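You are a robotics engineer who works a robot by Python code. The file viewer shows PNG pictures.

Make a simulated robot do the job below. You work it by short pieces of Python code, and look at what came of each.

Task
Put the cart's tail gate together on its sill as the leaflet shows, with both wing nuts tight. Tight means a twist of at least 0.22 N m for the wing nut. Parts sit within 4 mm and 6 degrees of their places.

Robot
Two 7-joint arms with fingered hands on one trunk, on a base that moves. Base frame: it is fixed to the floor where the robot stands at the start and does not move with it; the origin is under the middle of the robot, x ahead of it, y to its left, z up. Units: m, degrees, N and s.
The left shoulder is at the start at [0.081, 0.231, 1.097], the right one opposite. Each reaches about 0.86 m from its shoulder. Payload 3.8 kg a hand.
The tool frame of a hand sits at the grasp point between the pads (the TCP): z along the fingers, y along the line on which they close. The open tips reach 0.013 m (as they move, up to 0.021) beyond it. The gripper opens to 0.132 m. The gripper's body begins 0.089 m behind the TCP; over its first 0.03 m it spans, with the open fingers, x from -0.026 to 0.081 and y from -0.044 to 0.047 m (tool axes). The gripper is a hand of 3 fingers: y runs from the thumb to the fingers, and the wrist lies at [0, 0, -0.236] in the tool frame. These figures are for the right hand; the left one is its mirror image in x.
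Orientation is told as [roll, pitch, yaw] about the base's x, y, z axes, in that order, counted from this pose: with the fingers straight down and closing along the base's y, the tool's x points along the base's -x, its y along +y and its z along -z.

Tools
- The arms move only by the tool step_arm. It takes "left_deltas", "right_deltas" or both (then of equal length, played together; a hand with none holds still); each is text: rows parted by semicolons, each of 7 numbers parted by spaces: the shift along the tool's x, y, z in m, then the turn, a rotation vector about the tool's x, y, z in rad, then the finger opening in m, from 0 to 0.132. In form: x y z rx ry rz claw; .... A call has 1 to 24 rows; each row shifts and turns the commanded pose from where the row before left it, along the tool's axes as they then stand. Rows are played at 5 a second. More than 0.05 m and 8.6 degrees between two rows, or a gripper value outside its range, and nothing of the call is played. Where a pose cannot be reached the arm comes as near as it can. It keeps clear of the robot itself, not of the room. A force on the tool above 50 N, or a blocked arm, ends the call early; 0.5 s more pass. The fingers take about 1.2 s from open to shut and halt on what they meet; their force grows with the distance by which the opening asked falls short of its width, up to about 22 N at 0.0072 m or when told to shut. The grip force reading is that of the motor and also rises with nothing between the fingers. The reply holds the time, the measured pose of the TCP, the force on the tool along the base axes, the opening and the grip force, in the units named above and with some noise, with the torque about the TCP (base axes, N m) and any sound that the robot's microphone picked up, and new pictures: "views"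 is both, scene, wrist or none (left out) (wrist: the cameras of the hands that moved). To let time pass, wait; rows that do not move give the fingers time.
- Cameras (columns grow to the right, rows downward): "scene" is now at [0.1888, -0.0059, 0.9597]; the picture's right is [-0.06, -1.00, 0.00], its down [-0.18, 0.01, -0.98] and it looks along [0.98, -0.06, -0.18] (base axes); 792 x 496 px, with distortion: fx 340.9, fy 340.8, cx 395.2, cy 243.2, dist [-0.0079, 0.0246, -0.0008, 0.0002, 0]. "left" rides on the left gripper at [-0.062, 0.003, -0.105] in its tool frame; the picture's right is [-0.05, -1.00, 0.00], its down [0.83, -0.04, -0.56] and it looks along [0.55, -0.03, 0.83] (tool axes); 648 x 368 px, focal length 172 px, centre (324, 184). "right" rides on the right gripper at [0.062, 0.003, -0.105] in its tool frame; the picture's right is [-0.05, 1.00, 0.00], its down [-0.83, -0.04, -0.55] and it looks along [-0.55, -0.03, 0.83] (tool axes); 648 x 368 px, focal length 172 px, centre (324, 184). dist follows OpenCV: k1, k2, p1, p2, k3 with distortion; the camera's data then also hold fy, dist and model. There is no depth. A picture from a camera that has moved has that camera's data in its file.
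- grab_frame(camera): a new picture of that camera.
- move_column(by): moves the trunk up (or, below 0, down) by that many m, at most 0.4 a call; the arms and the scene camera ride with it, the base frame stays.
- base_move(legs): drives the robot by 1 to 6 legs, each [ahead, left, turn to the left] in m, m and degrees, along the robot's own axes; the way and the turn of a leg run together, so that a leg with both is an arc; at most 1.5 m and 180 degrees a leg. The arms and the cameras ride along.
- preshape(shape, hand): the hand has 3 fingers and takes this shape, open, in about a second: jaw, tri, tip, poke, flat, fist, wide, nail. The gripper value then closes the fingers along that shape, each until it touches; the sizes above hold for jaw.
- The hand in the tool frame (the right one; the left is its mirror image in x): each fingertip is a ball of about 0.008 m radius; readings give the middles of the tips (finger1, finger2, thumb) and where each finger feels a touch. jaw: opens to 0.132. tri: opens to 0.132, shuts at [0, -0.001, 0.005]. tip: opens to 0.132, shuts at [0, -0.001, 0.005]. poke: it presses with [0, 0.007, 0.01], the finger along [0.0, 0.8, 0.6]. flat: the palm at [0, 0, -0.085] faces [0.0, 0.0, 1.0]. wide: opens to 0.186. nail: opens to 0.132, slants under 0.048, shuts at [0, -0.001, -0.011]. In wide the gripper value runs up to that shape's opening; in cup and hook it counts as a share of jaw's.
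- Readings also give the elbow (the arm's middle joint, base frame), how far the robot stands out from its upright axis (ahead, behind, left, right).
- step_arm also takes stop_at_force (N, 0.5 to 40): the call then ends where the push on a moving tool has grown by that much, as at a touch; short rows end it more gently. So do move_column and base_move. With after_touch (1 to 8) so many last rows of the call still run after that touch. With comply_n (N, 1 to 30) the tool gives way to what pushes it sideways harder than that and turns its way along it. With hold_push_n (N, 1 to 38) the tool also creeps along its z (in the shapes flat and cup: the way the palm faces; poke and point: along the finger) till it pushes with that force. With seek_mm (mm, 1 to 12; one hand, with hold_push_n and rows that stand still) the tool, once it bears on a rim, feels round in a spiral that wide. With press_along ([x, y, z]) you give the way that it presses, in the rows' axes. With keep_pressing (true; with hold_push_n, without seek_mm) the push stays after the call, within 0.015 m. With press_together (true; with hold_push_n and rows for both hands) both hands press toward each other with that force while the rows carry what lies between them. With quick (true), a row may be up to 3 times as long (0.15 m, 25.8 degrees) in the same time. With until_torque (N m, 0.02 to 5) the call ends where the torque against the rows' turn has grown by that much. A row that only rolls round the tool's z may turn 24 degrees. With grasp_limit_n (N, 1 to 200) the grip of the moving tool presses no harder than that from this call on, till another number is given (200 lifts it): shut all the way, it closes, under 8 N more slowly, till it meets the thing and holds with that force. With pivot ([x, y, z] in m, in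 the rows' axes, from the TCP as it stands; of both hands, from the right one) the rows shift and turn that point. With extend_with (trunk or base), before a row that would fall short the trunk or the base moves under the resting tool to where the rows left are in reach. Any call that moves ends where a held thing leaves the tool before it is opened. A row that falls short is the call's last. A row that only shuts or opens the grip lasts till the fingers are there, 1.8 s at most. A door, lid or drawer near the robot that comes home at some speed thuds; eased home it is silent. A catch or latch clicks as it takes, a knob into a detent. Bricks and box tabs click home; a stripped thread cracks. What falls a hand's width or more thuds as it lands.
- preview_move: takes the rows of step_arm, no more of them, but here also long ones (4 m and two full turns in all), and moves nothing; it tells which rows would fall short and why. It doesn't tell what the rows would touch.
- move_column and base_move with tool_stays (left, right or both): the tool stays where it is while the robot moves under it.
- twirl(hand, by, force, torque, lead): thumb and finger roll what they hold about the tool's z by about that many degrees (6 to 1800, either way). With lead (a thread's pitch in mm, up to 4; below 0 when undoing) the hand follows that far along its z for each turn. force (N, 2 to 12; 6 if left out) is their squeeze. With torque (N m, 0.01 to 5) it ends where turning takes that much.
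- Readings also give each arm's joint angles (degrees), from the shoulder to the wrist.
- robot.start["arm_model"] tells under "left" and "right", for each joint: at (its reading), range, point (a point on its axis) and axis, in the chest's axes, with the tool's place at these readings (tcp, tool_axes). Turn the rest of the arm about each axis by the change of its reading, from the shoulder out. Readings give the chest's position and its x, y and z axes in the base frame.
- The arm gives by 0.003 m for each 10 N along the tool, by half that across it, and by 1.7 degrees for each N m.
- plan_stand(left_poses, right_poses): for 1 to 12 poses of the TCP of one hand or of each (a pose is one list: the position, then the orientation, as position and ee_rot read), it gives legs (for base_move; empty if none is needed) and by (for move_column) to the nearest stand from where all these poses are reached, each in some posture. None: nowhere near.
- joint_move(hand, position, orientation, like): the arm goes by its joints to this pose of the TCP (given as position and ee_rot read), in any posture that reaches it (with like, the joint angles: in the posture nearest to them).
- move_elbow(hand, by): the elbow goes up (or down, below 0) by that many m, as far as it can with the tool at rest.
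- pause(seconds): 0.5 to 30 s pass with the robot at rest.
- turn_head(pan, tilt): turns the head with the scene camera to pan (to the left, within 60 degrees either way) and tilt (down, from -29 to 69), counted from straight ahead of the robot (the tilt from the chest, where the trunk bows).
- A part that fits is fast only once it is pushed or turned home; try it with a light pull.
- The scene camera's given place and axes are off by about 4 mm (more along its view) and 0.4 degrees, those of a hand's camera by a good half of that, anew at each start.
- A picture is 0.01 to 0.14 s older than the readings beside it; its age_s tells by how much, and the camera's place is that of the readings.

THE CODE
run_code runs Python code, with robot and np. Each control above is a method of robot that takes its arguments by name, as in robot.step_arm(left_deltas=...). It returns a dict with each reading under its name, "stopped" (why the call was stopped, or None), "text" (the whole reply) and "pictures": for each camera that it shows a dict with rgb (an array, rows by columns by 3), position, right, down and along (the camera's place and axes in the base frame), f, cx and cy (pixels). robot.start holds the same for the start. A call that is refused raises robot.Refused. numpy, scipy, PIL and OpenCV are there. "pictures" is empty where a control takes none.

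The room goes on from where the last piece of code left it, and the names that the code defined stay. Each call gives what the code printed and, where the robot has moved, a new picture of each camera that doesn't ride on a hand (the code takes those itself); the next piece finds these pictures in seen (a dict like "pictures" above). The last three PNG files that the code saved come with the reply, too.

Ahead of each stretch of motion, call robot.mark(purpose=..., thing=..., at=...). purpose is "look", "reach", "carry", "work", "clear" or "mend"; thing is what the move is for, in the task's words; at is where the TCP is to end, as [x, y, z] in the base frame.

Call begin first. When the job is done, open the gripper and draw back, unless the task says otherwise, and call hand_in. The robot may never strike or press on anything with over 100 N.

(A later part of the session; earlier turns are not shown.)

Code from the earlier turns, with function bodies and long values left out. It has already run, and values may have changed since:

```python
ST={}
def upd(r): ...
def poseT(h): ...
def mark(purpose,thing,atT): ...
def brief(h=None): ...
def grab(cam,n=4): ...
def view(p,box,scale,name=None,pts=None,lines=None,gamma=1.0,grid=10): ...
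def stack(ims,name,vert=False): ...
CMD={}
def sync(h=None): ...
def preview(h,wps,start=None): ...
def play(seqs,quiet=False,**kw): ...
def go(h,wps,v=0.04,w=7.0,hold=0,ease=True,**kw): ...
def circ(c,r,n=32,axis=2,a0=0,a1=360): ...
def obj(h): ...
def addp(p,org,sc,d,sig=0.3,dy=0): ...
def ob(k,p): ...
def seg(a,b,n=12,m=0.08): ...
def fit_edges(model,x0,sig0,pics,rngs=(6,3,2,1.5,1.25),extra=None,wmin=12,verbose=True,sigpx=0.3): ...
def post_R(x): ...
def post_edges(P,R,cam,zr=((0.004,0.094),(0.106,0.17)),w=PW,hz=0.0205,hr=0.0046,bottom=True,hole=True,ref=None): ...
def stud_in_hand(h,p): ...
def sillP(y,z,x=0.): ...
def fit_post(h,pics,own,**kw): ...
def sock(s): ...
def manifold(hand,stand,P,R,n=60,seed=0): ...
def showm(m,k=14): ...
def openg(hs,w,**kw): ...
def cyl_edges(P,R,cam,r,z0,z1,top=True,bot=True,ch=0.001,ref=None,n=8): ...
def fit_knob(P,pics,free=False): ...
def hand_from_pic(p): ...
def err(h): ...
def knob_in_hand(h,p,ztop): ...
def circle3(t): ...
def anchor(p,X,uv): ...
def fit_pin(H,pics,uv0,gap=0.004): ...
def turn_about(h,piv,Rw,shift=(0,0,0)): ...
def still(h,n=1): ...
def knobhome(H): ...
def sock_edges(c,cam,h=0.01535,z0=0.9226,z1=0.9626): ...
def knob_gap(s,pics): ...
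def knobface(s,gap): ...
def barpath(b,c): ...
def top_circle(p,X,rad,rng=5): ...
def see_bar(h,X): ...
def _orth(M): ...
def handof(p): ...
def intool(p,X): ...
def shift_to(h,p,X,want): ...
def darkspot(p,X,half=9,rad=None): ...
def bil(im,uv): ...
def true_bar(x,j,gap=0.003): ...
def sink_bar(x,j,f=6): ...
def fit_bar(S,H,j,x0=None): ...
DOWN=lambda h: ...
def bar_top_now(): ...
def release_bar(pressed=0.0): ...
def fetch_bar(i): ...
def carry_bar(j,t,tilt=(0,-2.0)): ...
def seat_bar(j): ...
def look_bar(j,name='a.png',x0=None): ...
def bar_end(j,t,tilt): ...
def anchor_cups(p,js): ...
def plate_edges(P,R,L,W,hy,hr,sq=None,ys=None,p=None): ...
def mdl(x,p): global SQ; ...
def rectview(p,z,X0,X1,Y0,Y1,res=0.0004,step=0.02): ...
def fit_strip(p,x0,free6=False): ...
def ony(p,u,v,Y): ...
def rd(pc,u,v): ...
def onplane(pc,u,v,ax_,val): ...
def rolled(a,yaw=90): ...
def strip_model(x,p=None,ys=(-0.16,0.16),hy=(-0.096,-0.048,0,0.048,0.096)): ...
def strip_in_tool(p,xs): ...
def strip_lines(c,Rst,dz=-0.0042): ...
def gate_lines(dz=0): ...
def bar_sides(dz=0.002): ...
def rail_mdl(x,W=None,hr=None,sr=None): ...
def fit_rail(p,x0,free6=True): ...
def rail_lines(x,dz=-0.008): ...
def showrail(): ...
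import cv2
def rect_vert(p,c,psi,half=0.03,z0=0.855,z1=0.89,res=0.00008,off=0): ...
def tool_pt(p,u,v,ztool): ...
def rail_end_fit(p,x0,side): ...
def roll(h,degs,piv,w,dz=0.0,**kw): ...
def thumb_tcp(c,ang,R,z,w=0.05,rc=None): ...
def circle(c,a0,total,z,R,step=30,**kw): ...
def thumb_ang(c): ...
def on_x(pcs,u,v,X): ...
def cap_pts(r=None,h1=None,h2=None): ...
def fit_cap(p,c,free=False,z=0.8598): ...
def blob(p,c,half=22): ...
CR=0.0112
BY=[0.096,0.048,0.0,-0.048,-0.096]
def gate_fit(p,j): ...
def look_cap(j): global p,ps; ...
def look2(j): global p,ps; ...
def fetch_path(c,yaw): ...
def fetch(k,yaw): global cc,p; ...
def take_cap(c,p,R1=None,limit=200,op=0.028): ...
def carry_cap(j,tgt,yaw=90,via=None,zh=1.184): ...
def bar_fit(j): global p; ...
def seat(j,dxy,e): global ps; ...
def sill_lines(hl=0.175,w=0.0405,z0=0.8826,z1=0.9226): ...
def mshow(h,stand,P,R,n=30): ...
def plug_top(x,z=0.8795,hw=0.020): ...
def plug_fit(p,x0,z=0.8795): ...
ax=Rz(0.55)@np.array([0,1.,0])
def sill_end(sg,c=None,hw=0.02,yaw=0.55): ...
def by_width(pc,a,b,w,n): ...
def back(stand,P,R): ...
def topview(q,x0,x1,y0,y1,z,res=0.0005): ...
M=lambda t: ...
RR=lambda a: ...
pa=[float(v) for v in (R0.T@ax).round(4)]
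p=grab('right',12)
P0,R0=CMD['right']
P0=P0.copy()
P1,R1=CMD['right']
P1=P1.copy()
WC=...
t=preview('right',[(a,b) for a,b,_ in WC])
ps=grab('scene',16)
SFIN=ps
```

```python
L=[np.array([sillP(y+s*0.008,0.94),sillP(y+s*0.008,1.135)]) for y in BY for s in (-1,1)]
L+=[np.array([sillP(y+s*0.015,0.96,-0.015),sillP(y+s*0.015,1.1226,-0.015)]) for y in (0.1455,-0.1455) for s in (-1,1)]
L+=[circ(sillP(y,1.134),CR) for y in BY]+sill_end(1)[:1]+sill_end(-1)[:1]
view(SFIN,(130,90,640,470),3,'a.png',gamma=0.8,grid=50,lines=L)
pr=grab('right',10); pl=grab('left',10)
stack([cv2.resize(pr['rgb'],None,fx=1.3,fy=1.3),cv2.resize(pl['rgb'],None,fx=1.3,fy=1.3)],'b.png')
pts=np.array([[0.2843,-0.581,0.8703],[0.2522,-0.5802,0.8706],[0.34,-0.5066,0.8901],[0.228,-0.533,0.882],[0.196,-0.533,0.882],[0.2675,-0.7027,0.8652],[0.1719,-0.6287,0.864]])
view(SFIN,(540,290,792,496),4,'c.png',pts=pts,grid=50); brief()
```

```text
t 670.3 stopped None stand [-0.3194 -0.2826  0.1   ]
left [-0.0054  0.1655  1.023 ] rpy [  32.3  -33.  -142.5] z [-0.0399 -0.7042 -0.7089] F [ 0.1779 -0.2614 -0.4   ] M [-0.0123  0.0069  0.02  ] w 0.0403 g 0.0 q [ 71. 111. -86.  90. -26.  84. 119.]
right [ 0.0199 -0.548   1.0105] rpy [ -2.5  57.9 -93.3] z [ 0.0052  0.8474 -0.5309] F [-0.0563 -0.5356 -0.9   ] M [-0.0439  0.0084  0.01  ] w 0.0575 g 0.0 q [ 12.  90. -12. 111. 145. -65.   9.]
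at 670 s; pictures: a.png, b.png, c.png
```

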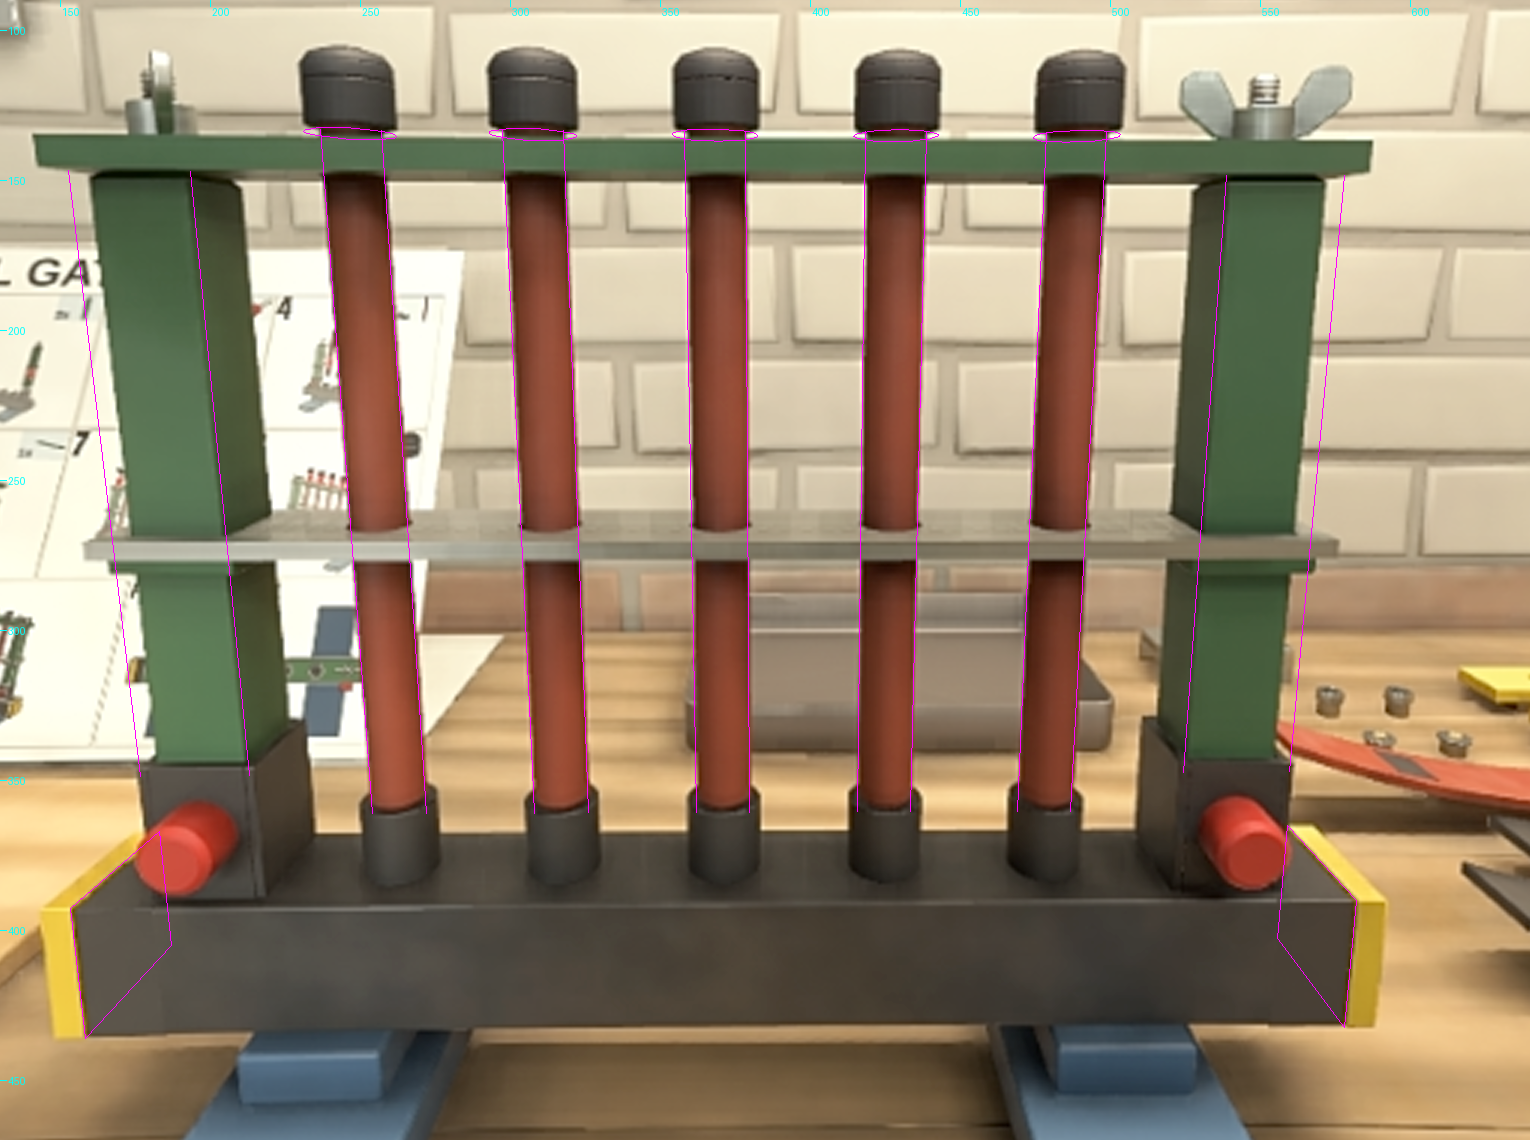

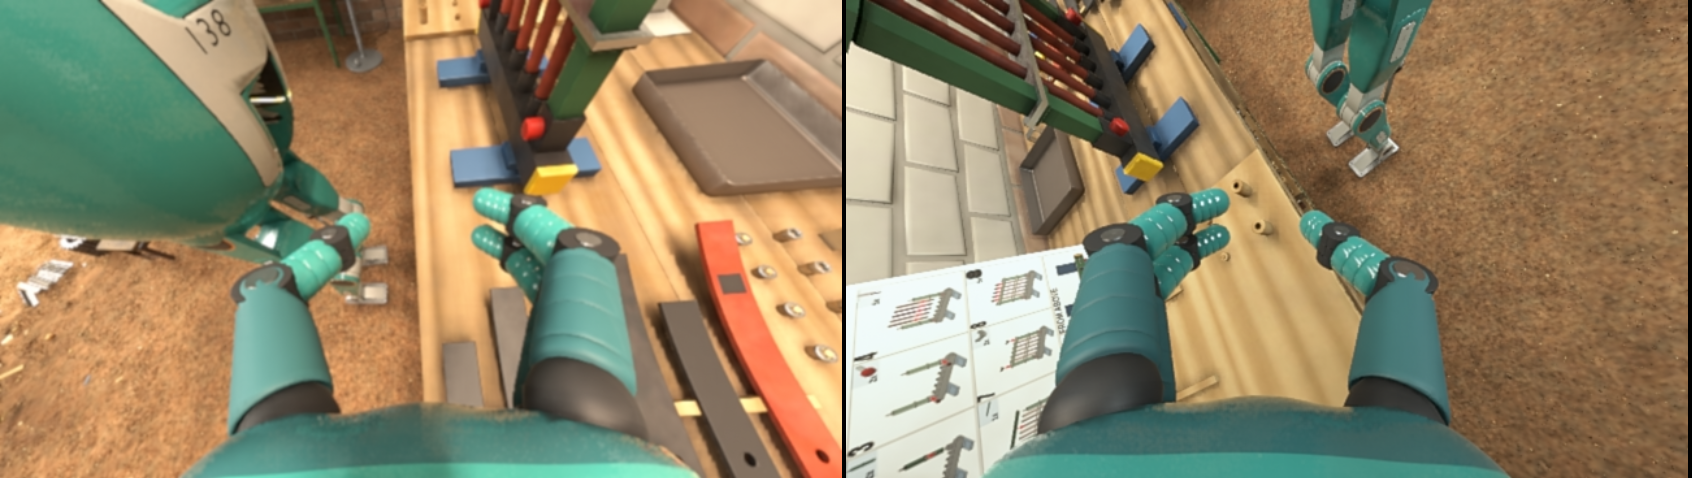

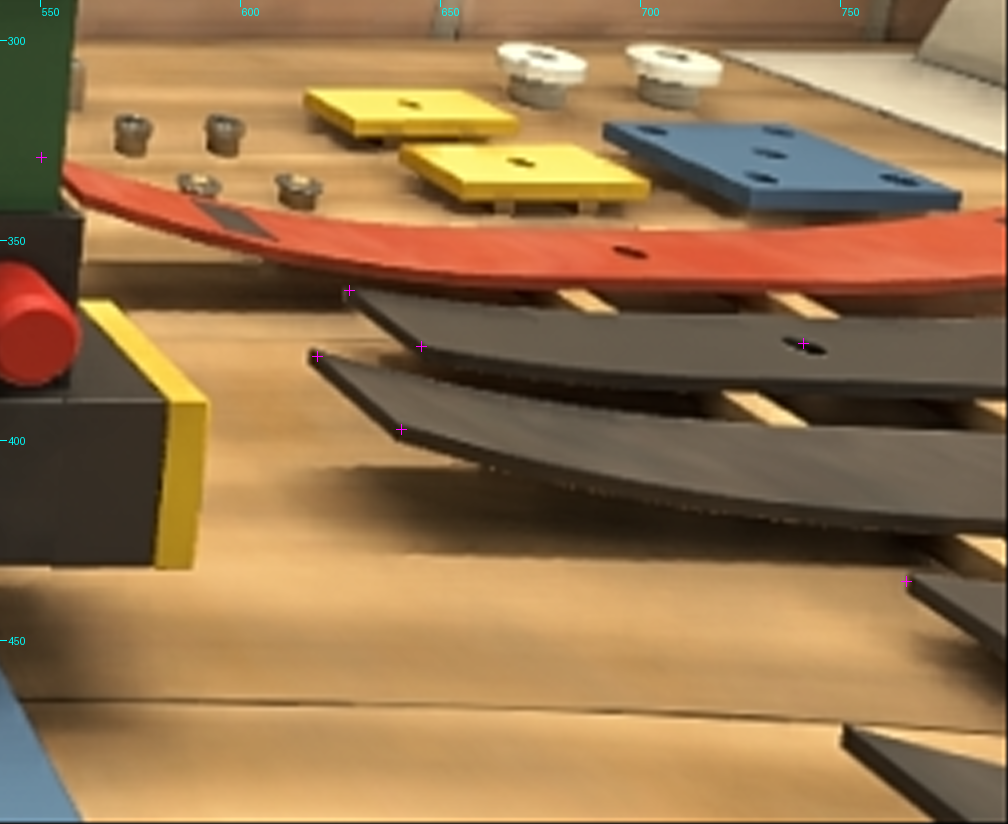

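Request:
hand_in()

```text
Handed in.
```

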